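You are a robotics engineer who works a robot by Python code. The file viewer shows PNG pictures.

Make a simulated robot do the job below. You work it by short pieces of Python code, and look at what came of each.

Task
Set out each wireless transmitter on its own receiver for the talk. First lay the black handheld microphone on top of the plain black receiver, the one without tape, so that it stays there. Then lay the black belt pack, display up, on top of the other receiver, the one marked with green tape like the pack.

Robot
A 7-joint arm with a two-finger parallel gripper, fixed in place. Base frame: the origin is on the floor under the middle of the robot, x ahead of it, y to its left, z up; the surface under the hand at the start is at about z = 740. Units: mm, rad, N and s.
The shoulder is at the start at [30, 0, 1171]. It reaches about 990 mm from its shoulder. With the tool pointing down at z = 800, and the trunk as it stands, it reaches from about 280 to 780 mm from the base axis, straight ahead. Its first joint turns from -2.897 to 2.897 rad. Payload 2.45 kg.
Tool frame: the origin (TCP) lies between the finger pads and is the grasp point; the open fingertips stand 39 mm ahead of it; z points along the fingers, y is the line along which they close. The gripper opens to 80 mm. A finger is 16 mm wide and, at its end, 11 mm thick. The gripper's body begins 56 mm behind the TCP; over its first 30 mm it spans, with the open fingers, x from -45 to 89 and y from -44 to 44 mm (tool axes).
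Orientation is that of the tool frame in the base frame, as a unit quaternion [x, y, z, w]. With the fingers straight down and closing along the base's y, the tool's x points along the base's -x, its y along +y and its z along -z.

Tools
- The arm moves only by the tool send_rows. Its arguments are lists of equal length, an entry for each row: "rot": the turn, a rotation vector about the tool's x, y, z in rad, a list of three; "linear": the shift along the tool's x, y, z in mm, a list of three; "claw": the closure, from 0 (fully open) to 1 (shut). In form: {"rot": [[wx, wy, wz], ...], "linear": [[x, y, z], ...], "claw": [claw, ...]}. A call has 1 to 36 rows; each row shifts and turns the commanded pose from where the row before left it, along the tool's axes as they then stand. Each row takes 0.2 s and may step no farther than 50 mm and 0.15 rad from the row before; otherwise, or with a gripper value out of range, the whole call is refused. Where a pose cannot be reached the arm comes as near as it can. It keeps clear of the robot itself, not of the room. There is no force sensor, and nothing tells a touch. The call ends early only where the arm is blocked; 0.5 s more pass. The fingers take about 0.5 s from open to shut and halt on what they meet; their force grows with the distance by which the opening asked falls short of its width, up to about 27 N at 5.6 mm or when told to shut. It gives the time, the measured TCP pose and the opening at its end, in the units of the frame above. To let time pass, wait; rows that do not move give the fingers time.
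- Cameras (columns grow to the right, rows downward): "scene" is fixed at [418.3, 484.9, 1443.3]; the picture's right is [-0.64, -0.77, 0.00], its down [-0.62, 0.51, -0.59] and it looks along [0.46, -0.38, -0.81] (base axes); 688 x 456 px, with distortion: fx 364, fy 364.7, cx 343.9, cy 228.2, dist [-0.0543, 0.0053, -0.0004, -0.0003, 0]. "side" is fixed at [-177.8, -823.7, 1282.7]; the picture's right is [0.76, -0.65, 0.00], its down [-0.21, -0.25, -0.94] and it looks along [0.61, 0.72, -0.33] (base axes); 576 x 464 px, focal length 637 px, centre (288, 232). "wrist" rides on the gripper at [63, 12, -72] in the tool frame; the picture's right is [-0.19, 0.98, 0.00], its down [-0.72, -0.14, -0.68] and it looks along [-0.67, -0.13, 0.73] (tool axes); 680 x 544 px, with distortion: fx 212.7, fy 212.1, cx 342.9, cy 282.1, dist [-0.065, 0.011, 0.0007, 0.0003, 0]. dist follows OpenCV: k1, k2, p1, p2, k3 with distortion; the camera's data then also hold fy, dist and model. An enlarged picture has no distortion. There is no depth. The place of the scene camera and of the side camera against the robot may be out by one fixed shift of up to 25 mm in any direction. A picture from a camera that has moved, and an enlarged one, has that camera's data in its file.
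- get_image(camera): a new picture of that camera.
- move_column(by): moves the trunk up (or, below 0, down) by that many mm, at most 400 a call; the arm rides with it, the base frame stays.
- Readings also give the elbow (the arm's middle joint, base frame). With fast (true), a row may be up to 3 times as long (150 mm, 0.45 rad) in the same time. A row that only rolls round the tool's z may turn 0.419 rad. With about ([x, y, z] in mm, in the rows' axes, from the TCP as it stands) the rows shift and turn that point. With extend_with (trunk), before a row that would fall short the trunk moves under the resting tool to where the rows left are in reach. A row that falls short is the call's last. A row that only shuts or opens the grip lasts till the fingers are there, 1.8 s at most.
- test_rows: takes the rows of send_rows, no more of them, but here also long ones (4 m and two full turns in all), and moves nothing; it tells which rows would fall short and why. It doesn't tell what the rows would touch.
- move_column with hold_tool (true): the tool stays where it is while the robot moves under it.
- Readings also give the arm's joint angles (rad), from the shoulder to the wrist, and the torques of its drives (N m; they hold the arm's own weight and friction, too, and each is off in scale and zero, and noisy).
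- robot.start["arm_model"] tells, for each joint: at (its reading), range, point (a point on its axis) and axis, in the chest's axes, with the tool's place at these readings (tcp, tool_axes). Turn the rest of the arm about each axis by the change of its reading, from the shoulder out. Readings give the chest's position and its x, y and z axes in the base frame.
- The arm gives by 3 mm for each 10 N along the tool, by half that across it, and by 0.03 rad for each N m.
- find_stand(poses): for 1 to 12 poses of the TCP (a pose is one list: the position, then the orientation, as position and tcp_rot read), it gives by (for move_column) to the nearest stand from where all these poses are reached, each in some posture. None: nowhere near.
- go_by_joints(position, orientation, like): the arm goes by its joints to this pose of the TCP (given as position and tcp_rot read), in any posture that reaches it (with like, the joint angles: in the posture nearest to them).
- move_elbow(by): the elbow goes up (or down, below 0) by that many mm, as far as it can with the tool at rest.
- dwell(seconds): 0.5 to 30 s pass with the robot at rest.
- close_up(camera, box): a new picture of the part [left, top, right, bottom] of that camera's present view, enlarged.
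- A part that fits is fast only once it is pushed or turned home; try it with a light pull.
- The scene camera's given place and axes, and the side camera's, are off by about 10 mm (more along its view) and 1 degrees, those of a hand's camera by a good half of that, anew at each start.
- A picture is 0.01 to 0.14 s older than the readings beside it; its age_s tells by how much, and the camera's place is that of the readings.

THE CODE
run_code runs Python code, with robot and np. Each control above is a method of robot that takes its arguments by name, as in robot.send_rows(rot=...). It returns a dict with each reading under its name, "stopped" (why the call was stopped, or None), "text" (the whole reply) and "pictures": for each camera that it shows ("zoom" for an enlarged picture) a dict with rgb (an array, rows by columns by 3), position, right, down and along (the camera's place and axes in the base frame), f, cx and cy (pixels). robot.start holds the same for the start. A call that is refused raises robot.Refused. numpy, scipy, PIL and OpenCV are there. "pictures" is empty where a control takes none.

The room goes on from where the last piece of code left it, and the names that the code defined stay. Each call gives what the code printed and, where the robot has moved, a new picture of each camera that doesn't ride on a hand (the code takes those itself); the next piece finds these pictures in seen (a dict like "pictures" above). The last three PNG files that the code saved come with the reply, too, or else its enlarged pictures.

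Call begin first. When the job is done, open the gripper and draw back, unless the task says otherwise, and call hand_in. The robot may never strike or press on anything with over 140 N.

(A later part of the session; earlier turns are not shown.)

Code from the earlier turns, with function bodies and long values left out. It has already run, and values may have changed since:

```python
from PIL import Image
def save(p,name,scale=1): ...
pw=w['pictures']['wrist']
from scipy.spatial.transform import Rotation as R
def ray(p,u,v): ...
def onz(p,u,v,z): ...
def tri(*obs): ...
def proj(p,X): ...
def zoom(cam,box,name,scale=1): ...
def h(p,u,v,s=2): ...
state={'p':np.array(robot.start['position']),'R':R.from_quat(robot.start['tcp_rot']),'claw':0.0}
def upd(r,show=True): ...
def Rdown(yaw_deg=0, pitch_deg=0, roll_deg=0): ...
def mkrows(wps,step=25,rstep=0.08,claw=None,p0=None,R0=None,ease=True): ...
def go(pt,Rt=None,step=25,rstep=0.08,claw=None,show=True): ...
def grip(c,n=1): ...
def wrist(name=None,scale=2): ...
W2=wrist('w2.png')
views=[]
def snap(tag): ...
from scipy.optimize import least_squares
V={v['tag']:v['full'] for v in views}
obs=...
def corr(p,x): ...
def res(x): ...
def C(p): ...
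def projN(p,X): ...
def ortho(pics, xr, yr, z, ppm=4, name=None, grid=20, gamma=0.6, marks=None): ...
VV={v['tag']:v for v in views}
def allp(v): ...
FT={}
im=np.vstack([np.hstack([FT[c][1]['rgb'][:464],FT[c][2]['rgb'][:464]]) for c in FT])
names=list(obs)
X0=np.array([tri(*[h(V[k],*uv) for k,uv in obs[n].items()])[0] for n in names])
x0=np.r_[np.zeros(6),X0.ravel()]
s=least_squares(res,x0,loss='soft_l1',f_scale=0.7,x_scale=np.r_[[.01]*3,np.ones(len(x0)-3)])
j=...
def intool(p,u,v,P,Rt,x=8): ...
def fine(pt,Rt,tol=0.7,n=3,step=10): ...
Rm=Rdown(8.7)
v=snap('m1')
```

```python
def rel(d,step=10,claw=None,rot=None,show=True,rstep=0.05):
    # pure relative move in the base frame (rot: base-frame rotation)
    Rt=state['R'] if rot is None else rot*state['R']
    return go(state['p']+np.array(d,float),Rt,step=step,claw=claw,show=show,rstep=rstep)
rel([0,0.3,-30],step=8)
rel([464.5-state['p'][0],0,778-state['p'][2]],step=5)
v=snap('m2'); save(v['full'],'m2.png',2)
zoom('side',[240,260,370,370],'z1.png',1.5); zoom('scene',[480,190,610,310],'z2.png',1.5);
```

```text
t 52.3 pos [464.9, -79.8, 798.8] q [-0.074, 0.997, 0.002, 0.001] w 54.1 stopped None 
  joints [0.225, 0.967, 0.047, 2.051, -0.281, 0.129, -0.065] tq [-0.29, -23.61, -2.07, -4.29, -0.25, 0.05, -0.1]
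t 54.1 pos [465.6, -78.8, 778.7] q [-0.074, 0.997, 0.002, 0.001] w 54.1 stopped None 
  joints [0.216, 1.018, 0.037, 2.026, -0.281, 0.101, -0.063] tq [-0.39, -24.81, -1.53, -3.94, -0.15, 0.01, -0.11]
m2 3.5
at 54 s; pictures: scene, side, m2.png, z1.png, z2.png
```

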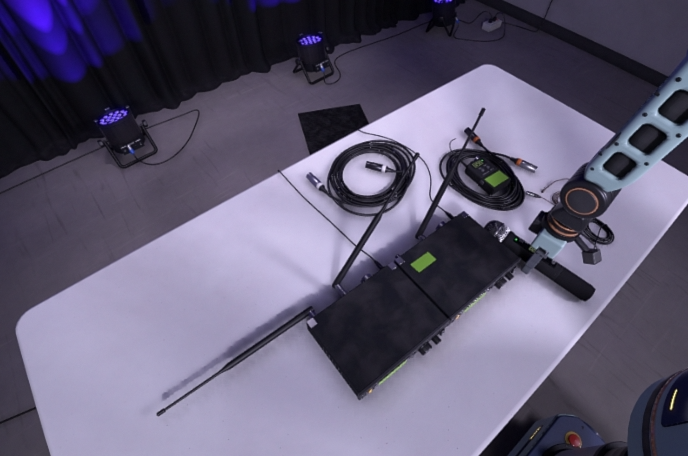

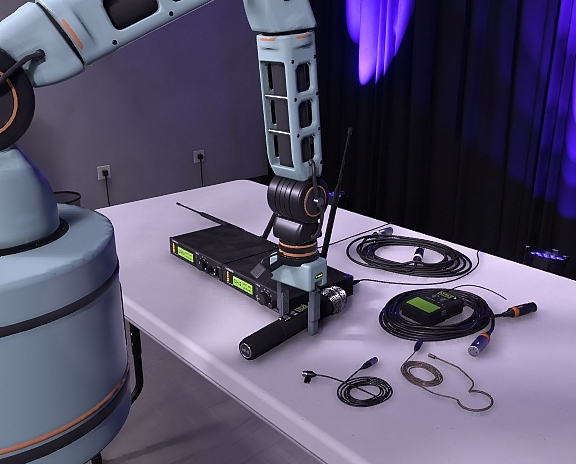

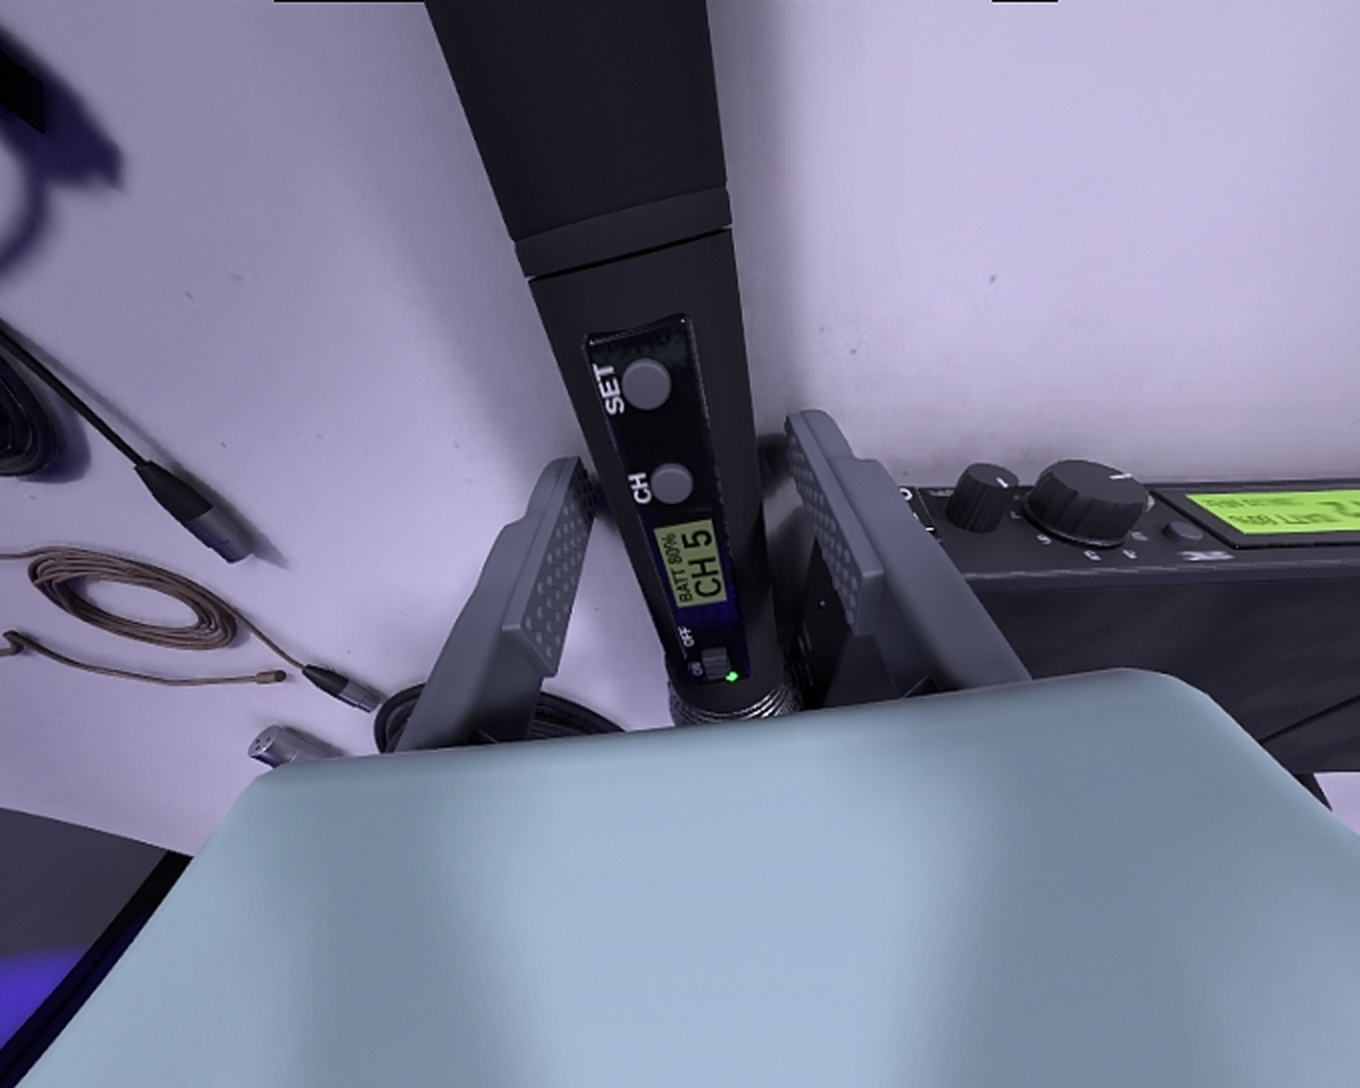

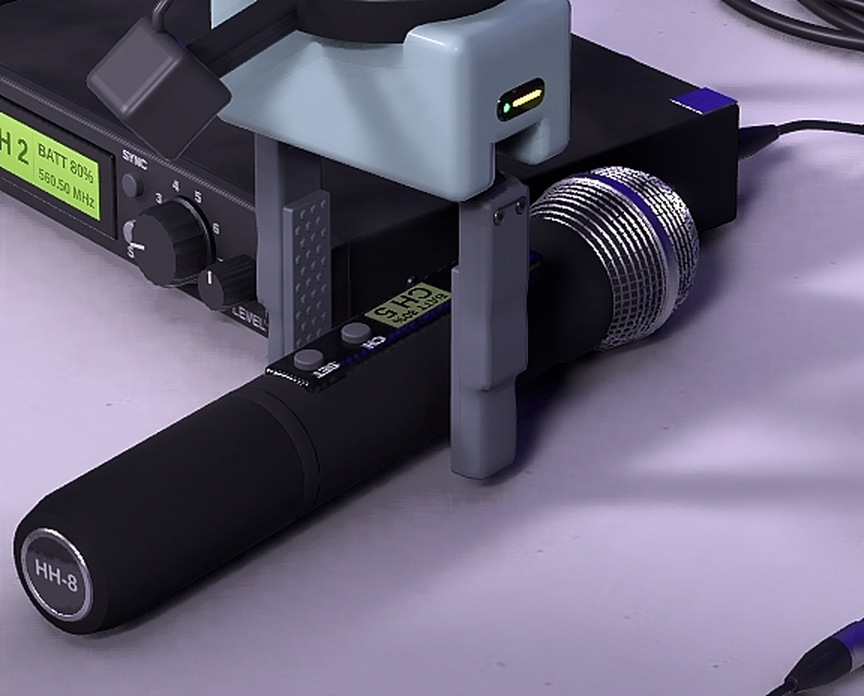

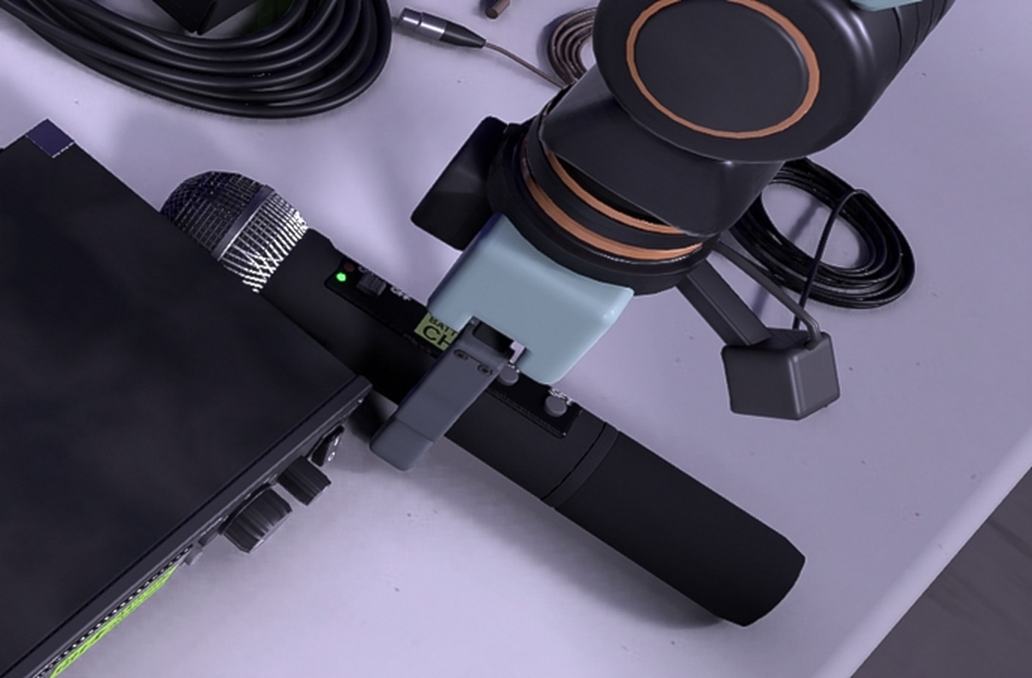

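```python
rel([0,-1.8,0],step=2)
grip(1-44/80,2); grip(1-38/80,2); grip(1-33/80,2); grip(1.0,3)
Pg=state['p'].copy(); Rg=state['R']
vg=snap('m3')
rel([0,-2,15],step=3)
v=snap('m4'); 
Image.fromarray(np.hstack([vg['full']['rgb'],v['full']['rgb']])).save('m3.png')
zoom('side',[230,250,370,370],'z1.png',1.5);
```

```text
t 54.8 pos [464.3, -82.1, 778.3] q [-0.074, 0.997, 0.002, 0.001] w 54.1 stopped None 
  joints [0.222, 1.018, 0.037, 2.026, -0.283, 0.103, -0.066] tq [-0.17, -24.27, -2.14, -4.49, -0.23, 0.09, -0.08]
t 55.8 pos [464.9, -82.7, 777.8] q [-0.074, 0.997, 0.002, 0.001] w 43.7 stopped None 
  joints [0.222, 1.019, 0.037, 2.025, -0.283, 0.103, -0.066] tq [0.4, -24.12, -1.85, -3.77, -0.16, 0.15, -0.04]
t 56.8 pos [465.2, -82.6, 777.9] q [-0.074, 0.997, 0.002, 0.001] w 38.1 stopped None 
  joints [0.222, 1.019, 0.038, 2.023, -0.283, 0.105, -0.066] tq [-0.41, -23.71, -1.89, -3.8, -0.2, 0.13, -0.02]
t 57.8 pos [464.6, -82.5, 778.3] q [-0.074, 0.997, 0.002, 0.001] w 36.9 stopped None 
  joints [0.223, 1.018, 0.038, 2.025, -0.283, 0.103, -0.066] tq [0.46, -23.63, -2.44, -3.89, -0.3, 0.1, -0.11]
t 58.6 pos [464.5, -82.6, 778.3] q [-0.074, 0.997, 0.002, 0.001] w 36.9 stopped None 
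  joints [0.222, 1.018, 0.038, 2.025, -0.283, 0.103, -0.066] tq [-0.84, -24.04, -2.05, -4.65, -0.15, 0.08, -0.07]
m3 3.2
t 60.8 pos [464.9, -84.4, 793.1] q [-0.074, 0.997, 0.002, 0.001] w 40.8 stopped None 
  joints [0.236, 0.983, 0.045, 2.042, -0.284, 0.124, -0.073] tq [0.5, -23.93, -1.58, -4.26, -0.26, 0.12, -0.13]
m4 3.3
at 61 s; pictures: scene, side, m3.png, z1.png
```

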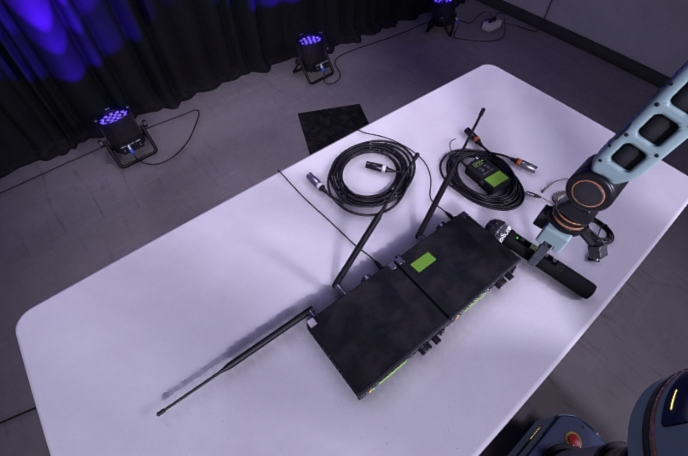

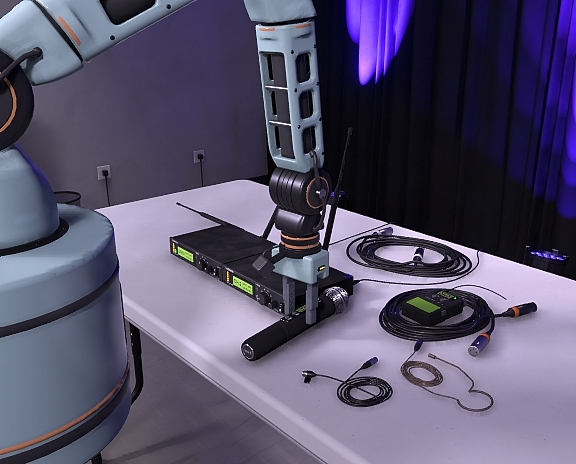

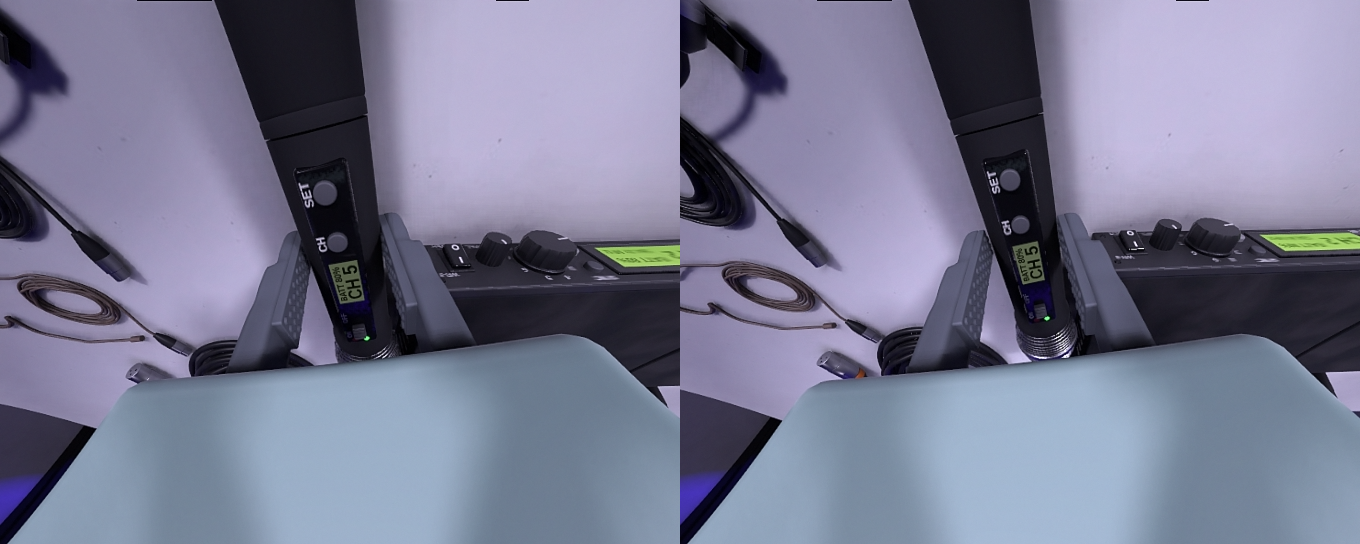

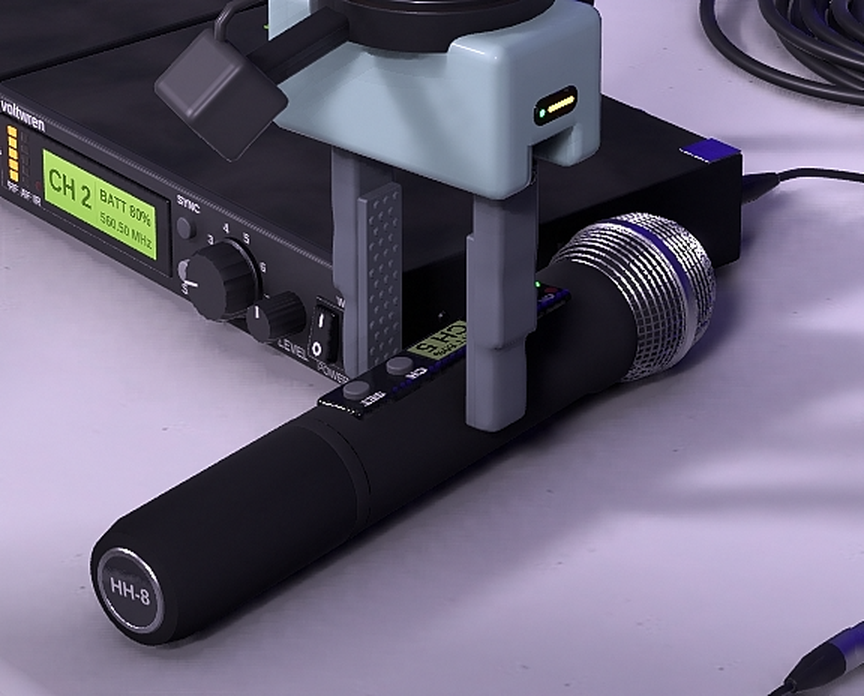

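```python
print(state['r']['text']); print(state['claw'])
a=zoom('wrist',[260,180,440,340],'z1.png',1.5)
b=zoom('scene',[490,200,600,305],'z2.png',1.5)
def crop(v,box,sc=5):
    return np.array(Image.fromarray(v['full']['rgb']).crop(box).resize(((box[2]-box[0])*sc,(box[3]-box[1])*sc),Image.LANCZOS))
g=lambda a:(255*(a/255.)**0.6).astype(np.uint8)
Image.fromarray(g(np.hstack([np.hstack([vv['tiles'][2]['rgb'][:,380:],vv['tiles'][3]['rgb'][:,:340]]) for vv in (views[-2],views[-1])]))).save('m3.png')
```

```text
t: 60.8
position: [464.9, -84.4, 793.1]
tcp_rot: [-0.074, 0.997, 0.002, 0.001]
gripper_width: 40.8
joint angles: [0.236, 0.983, 0.045, 2.042, -0.284, 0.124, -0.073]
joint torques: [0.5, -23.93, -1.58, -4.26, -0.26, 0.12, -0.13]
elbow: [378.4, -80.6, 1366.7]
joints allow a turn about the tool's z of: [4.538, -3.84]
trunk travel left (down, up): [-200.0, 340.0]
chest position: [0.4, -0.2, 1170.7]
chest axes: [[1.0, 0.0001, -0.0003], [-0.0001, 1.0, 0.0], [0.0003, 0.0, 1.0]]
1.0
at 61 s; pictures: z1.png, z2.png, m3.png
```

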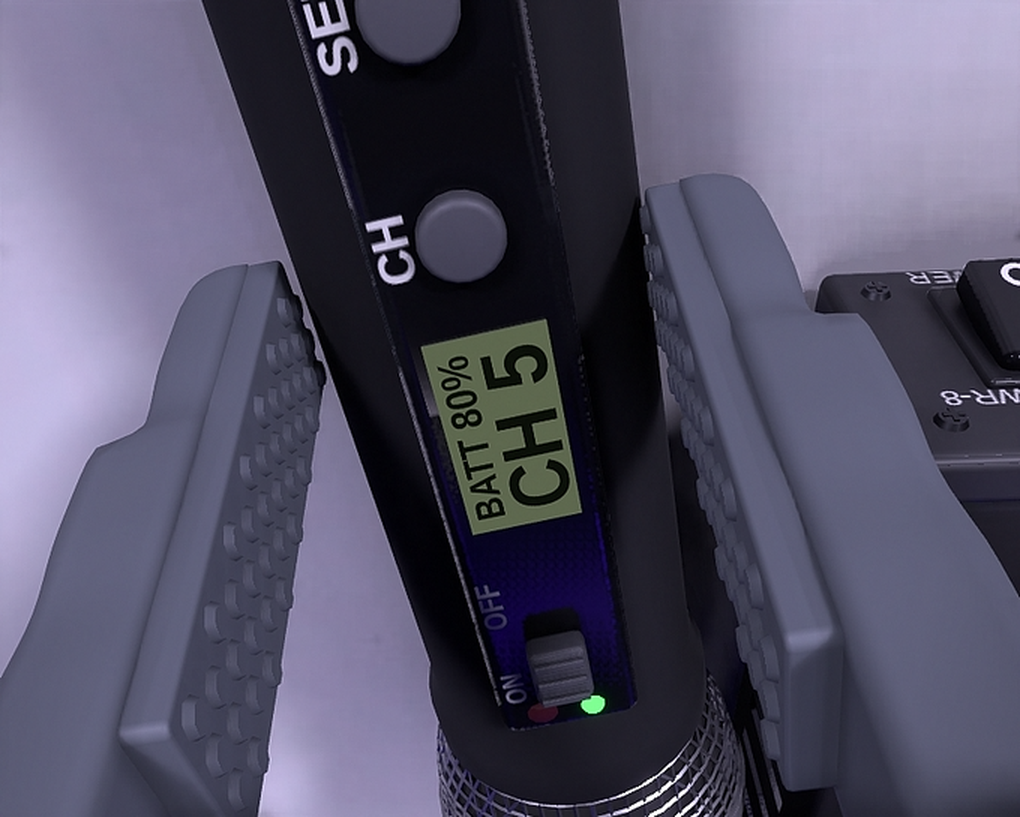

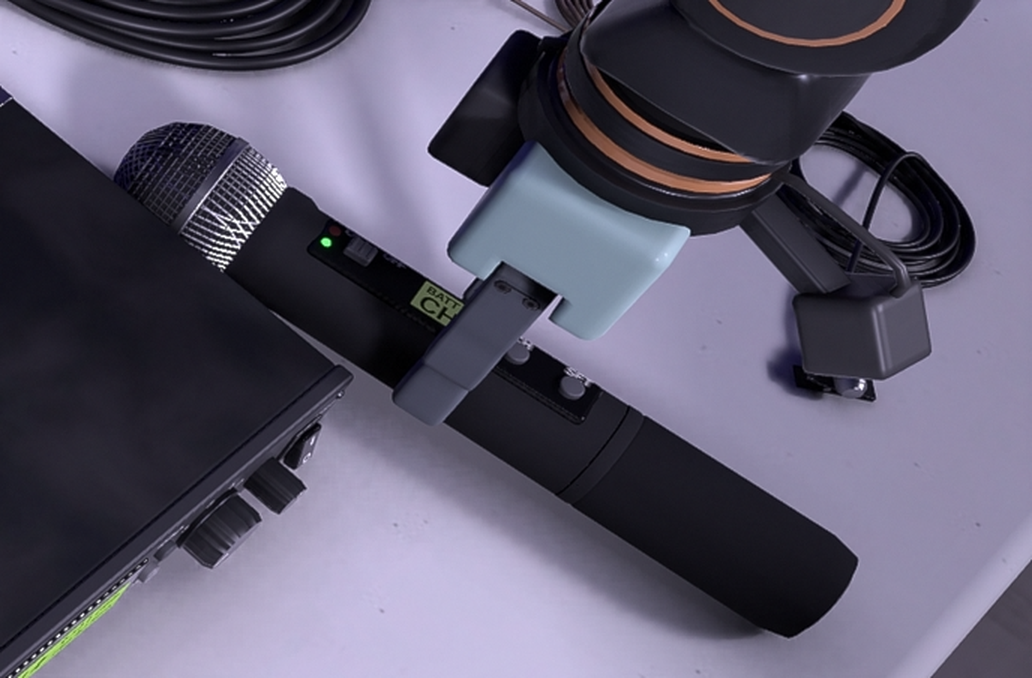

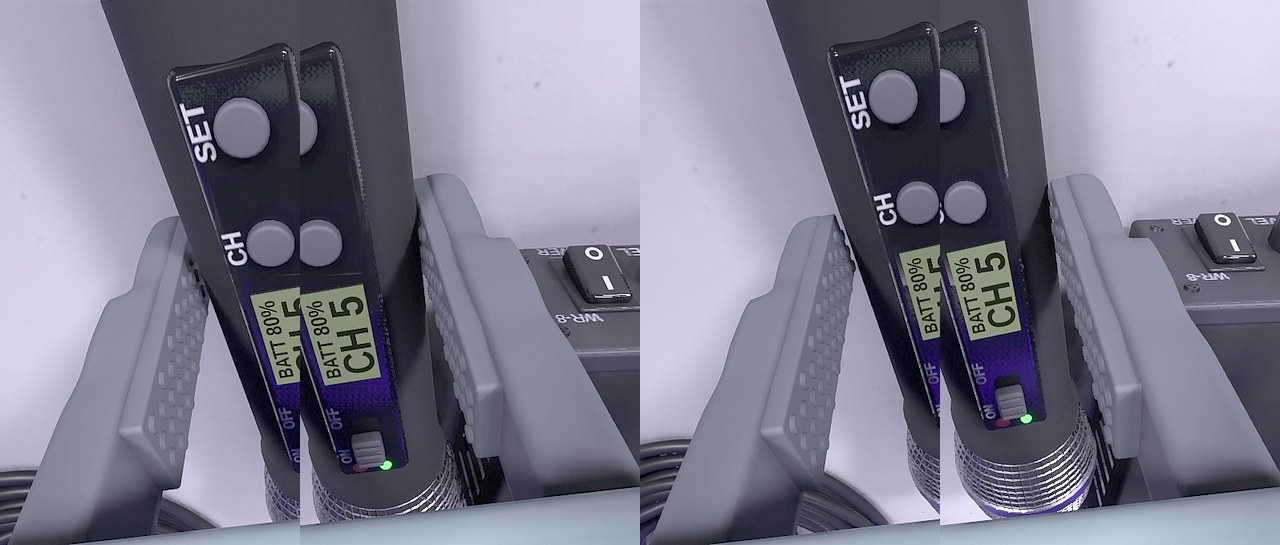

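```python
for i in range(3): upd(robot.dwell(seconds=0.7))
a=zoom('wrist',[260,180,440,340],'z1.png',1.5)
```

```text
t 61.6 pos [464.9, -84.6, 792.9] q [-0.074, 0.997, 0.002, 0.001] w 35.9 stopped None 
  joints [0.234, 0.983, 0.045, 2.042, -0.284, 0.124, -0.073] tq [-0.09, -24.54, -1.1, -4.08, -0.18, 0.05, -0.1]
t 62.3 pos [464.9, -84.5, 792.9] q [-0.074, 0.997, 0.002, 0.001] w 35.9 stopped None 
  joints [0.234, 0.983, 0.045, 2.042, -0.284, 0.124, -0.073] tq [-0.05, -24.28, -1.67, -3.62, -0.16, 0.05, -0.03]
t 63.0 pos [464.9, -84.5, 792.9] q [-0.074, 0.997, 0.002, 0.001] w 35.9 stopped None 
  joints [0.234, 0.983, 0.045, 2.042, -0.284, 0.124, -0.073] tq [0.26, -24.81, -1.33, -4.4, -0.22, 0.14, -0.11]
at 63 s; pictures: scene, side, z1.png
```

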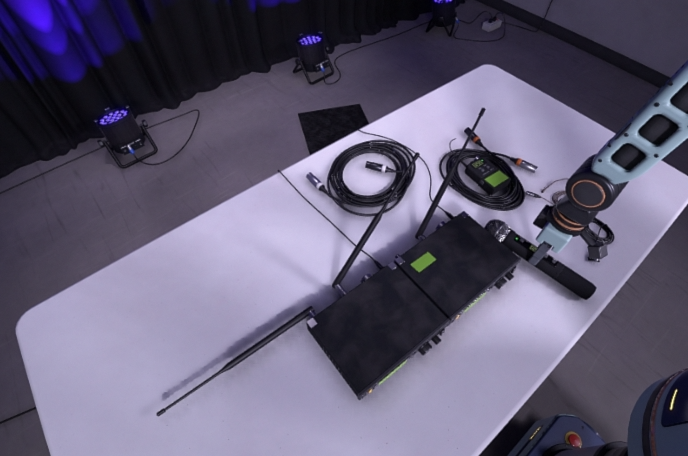

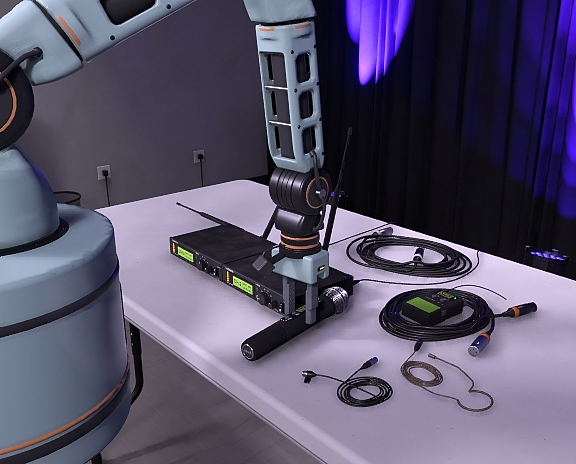

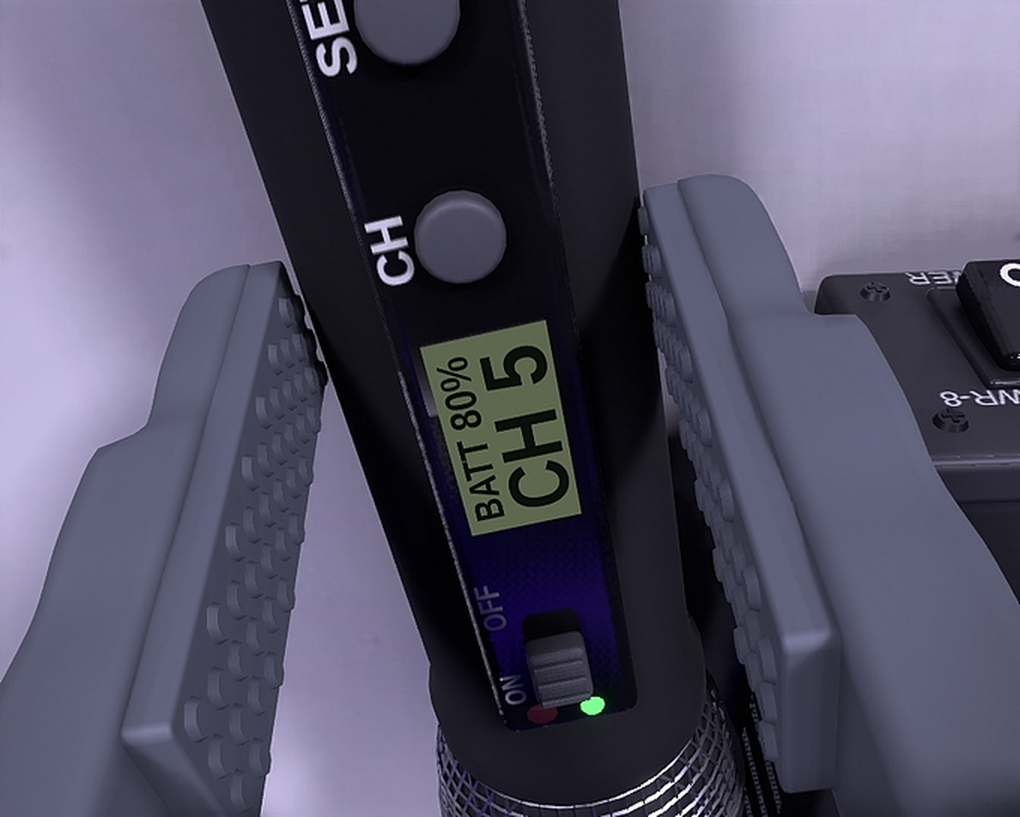

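```python
grip(0.35,3); upd(robot.dwell(seconds=1.5))
rel([0,0,-15],step=4)
upd(robot.dwell(seconds=0.5))
a=zoom('wrist',[240,160,460,360],'z1.png',1.5)
zoom('side',[230,250,370,370],'z2.png',1.5);
```

```text
t 64.2 pos [465.2, -84.5, 793.5] q [-0.074, 0.997, 0.002, 0.001] w 51.6 stopped None 
  joints [0.234, 0.981, 0.045, 2.04, -0.284, 0.126, -0.073] tq [0.38, -24.2, -1.67, -4.46, -0.15, 0.0, -0.13]
t 65.7 pos [465.2, -84.5, 793.4] q [-0.074, 0.997, 0.002, 0.001] w 51.6 stopped None 
  joints [0.234, 0.981, 0.045, 2.04, -0.284, 0.126, -0.073] tq [0.27, -24.77, -1.72, -3.98, -0.16, 0.09, -0.07]
t 67.2 pos [464.2, -81.6, 780.0] q [-0.074, 0.997, 0.002, 0.001] w 51.6 stopped None 
  joints [0.223, 1.016, 0.038, 2.025, -0.283, 0.105, -0.07] tq [0.14, -24.29, -2.02, -3.57, -0.15, 0.07, -0.1]
t 67.7 pos [463.9, -81.6, 779.7] q [-0.074, 0.997, 0.002, 0.001] w 51.6 stopped None 
  joints [0.223, 1.018, 0.038, 2.026, -0.283, 0.105, -0.07] tq [0.09, -24.82, -1.96, -4.17, -0.2, 0.12, 0.01]
at 68 s; pictures: scene, side, z1.png, z2.png
```

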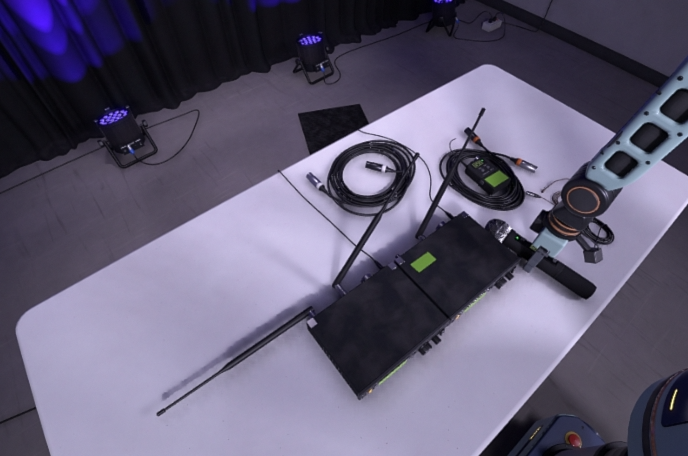

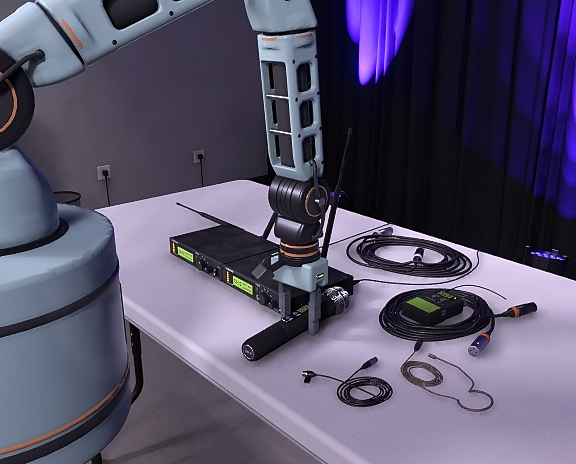

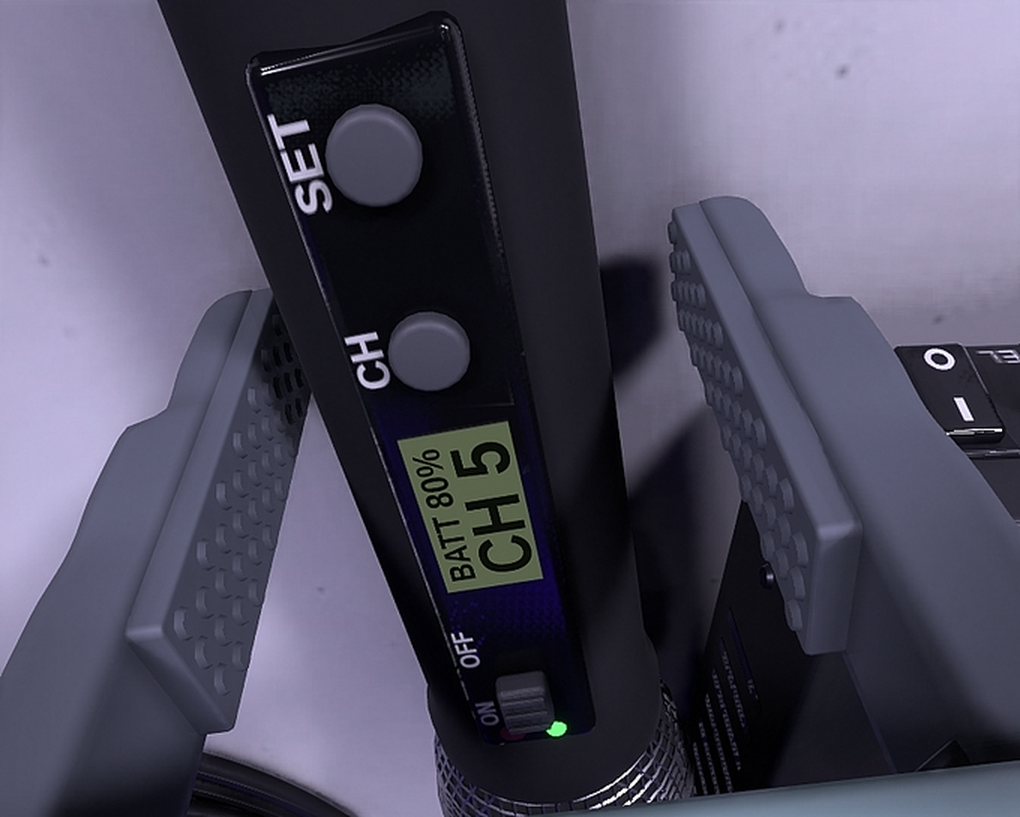

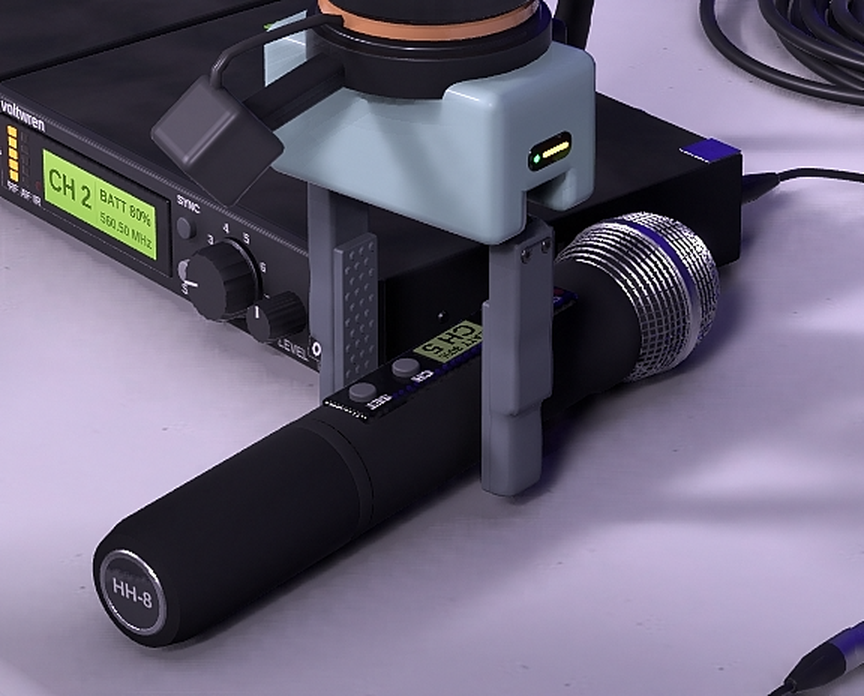

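```python
rel([0.5,-3,-1.5],step=2)
grip(1.0,1)
for i in range(4): upd(robot.dwell(seconds=1.0))
Pg=state['p'].copy(); Rg=state['R']
vg=snap('m5')
rel([0,0,4],step=2)
upd(robot.dwell(seconds=1.0))
v=snap('m6')
Image.fromarray(np.hstack([vg['full']['rgb'],v['full']['rgb']])).save('m3.png')
zoom('side',[230,250,370,370],'z1.png',1.5);
```

```text
t 68.4 pos [465.3, -86.6, 776.6] q [-0.074, 0.997, 0.002, 0.001] w 51.6 stopped None 
  joints [0.232, 1.023, 0.038, 2.019, -0.286, 0.105, -0.073] tq [0.24, -24.27, -1.63, -3.71, -0.3, 0.04, -0.09]
t 70.0 pos [465.0, -87.3, 775.5] q [-0.074, 0.997, 0.002, 0.0] w 36.8 stopped None 
  joints [0.234, 1.025, 0.038, 2.018, -0.286, 0.106, -0.075] tq [-0.39, -26.33, -2.2, -3.98, -0.16, 0.04, -0.04]
t 71.0 pos [464.2, -86.9, 777.1] q [-0.074, 0.997, 0.002, 0.0] w 36.8 stopped None 
  joints [0.232, 1.023, 0.038, 2.021, -0.286, 0.105, -0.075] tq [0.22, -25.68, -1.2, -4.49, -0.22, 0.07, -0.12]
t 72.0 pos [464.2, -86.9, 777.1] q [-0.074, 0.997, 0.002, 0.0] w 36.8 stopped None 
  joints [0.232, 1.023, 0.038, 2.021, -0.286, 0.105, -0.075] tq [0.01, -25.63, -0.84, -4.22, -0.22, 0.09, -0.03]
t 73.0 pos [464.2, -86.9, 777.1] q [-0.074, 0.997, 0.002, 0.0] w 36.8 stopped None 
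  joints [0.232, 1.023, 0.038, 2.021, -0.286, 0.105, -0.075] tq [0.05, -26.3, -2.15, -4.27, -0.14, 0.14, -0.08]
t 74.0 pos [464.2, -86.9, 777.1] q [-0.074, 0.997, 0.002, 0.0] w 36.8 stopped None 
  joints [0.232, 1.023, 0.038, 2.021, -0.286, 0.105, -0.075] tq [0.56, -25.58, -1.72, -4.6, -0.2, 0.13, -0.1]
m5 3.7
t 74.8 pos [464.5, -87.1, 781.0] q [-0.074, 0.997, 0.002, 0.0] w 36.8 stopped None 
  joints [0.234, 1.012, 0.04, 2.025, -0.286, 0.112, -0.075] tq [0.07, -25.69, -1.47, -4.12, -0.17, 0.24, -0.1]
t 75.8 pos [464.6, -87.1, 781.0] q [-0.074, 0.997, 0.002, 0.0] w 36.8 stopped None 
  joints [0.234, 1.012, 0.04, 2.025, -0.286, 0.112, -0.075] tq [-0.4, -25.89, -2.3, -4.81, -0.17, 0.12, -0.03]
m6 3.9
at 76 s; pictures: scene, side, m3.png, z1.png
```

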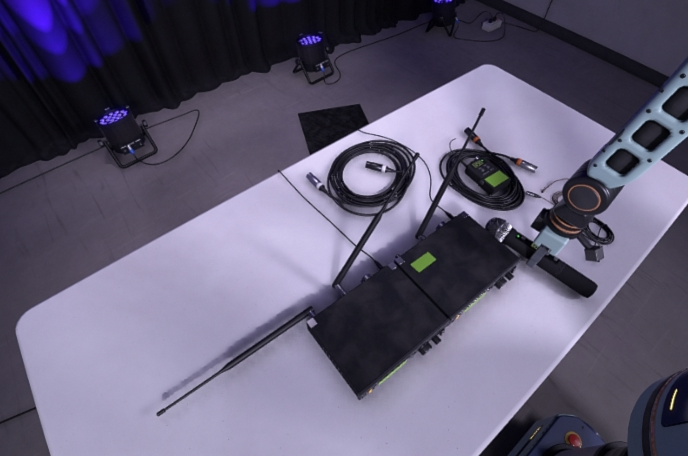

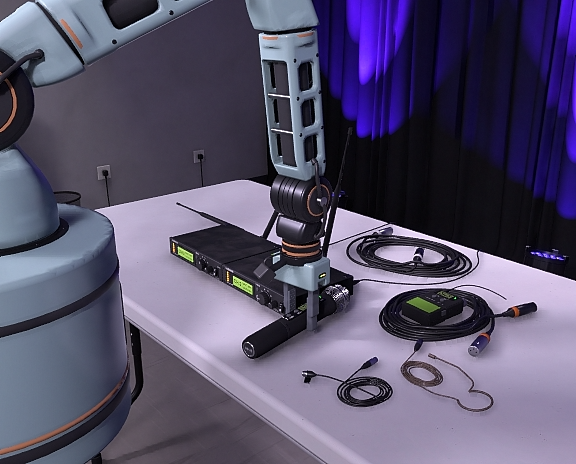

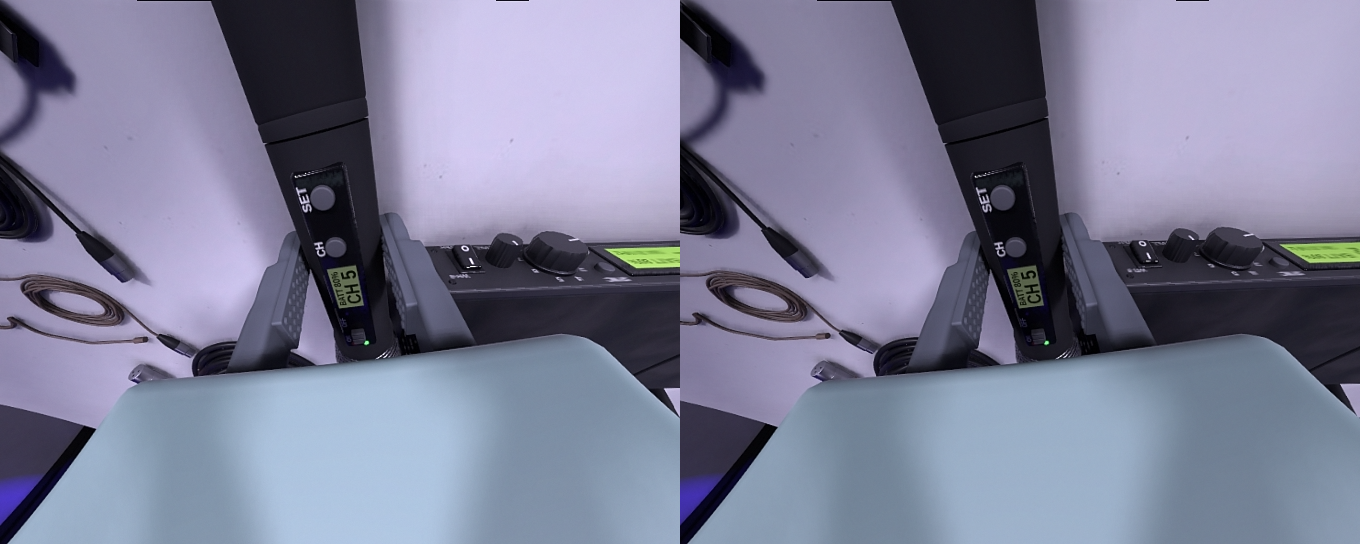

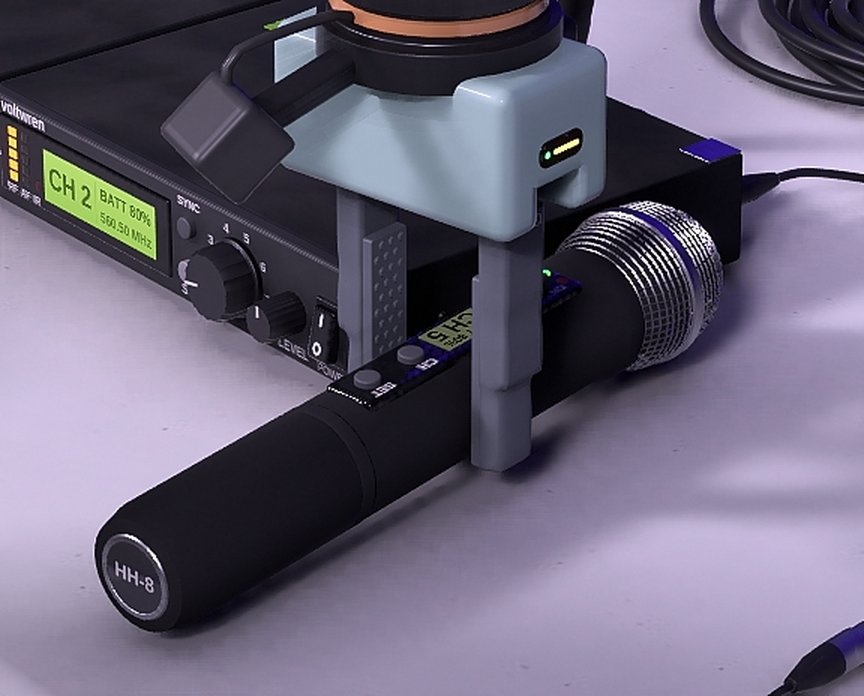

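```python
rel([0,-3,30],step=6)
rel([0,0,70],step=14)
v=snap('m7')
Image.fromarray(np.hstack([vg['full']['rgb'],v['full']['rgb']])).save('m3.png')
VV={v['tag']:v for v in views}
def tapec(pics,z):
    o=ortho(pics,(560,640),(80,170),z,4,grid=0,gamma=1).astype(int)
    m=(o[...,1]-o[...,2]>40)&(o[...,1]>o[...,0]+10)
    r_,c_=np.nonzero(m)
    return (560+r_.mean()/4,80+c_.mean()/4,m.sum()/16) if m.sum() else None
ob=[]
for k,pics in [(k,allp(VV[k])) for k in ['a','i','j','d','m1']]+[('w0',[C(pw)]),('w2',[C(W2)])]:
    t=tapec(pics,784); print(k,np.round(t,1) if t else None)
    if t: ob.append((k,pics[0],t))
amax=np.median([t[2] for _,_,t in ob])
print(tri(*[(p,*proj(p,[t[0],t[1],784])) for k,p,t in ob if abs(t[2]/amax-1)<0.12]))
```

```text
t 77.8 pos [463.5, -90.2, 810.9] q [-0.074, 0.997, 0.002, 0.0] w 36.8 stopped None 
  joints [0.257, 0.937, 0.058, 2.059, -0.286, 0.154, -0.086] tq [-0.31, -25.18, -1.65, -4.23, -0.14, 0.08, 0.02]
t 80.3 pos [465.4, -90.1, 878.6] q [-0.074, 0.997, 0.002, 0.0] w 36.8 stopped None 
  joints [0.297, 0.771, 0.106, 2.114, -0.271, 0.271, -0.105] tq [-0.25, -23.93, -1.24, -6.33, -0.27, 0.0, -0.1]
m7 4.8
a [ 602.5  126.7 1174.2]
i [ 603.2  128.  1174.5]
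j [ 602.2  125.6 1126.2]
d [ 603.2  127.8 1180.3]
m1 [ 600.   124.1 1122.1]
w0 [ 601.4  126.1 1138.1]
w2 [ 602.1  125.8 1148.5]
(array([602.1, 126.2, 784.1]), [0.5, 1.0, 0.6, 0.9, 1.3, 0.6, 0.4])
at 80 s; pictures: scene, side, m3.png
```

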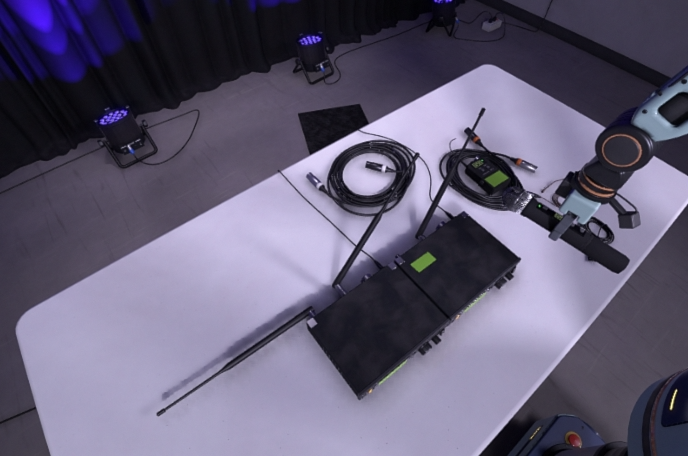

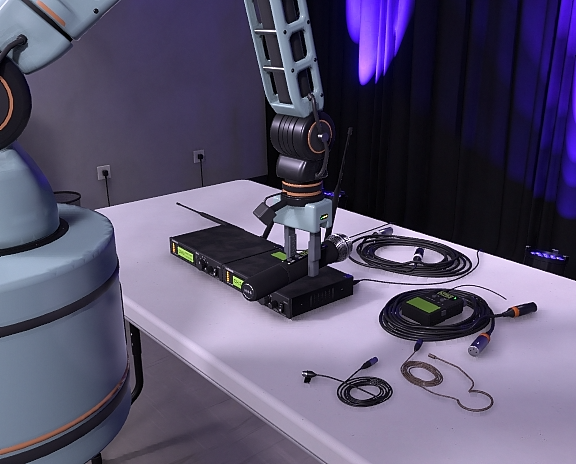

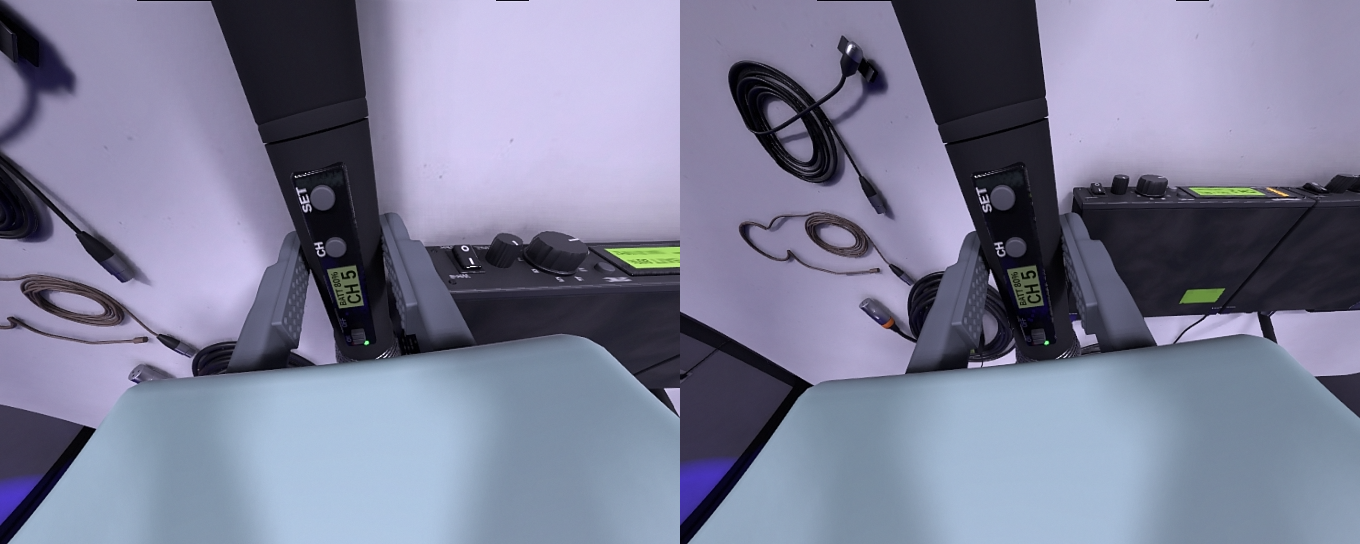

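```python
Rp=Rdown(57-8.7)*Rdown(0).inv()*Rg   # keep the tilt it had on the table
Rp=R.from_euler('z',57-8.5,degrees=True)*Rg
print(robot.test_rows(**mkrows([([480,200,880],Rp),([570,290,880],Rp),([570,290,818],Rp)],step=40))['text'])
go([480,200,880],Rp,step=20)
go([570.3,289.8,860],Rp,step=15)
v=snap('m8'); save(v['full'],'m8.png',2)
zoom('side',[150,150,350,320],'z1.png',1.5);
```

```text
every row is in reach
t 84.3 pos [479.8, 200.7, 881.0] q [-0.476, 0.879, 0.001, 0.0] w 36.8 stopped None 
  joints [-0.211, 0.834, 0.253, 1.963, -0.487, 0.401, -0.154] tq [0.49, -24.83, 0.5, -6.86, -0.14, 0.18, -0.08]
t 87.1 pos [572.0, 288.7, 857.7] q [-0.475, 0.88, 0.001, -0.001] w 36.8 stopped None 
  joints [-0.29, 1.052, 0.302, 1.51, -0.438, 0.648, -0.19] tq [0.69, -30.23, 1.3, -9.22, -0.12, 0.18, -0.1]
m8 5.4
at 87 s; pictures: scene, side, m8.png, z1.png
```

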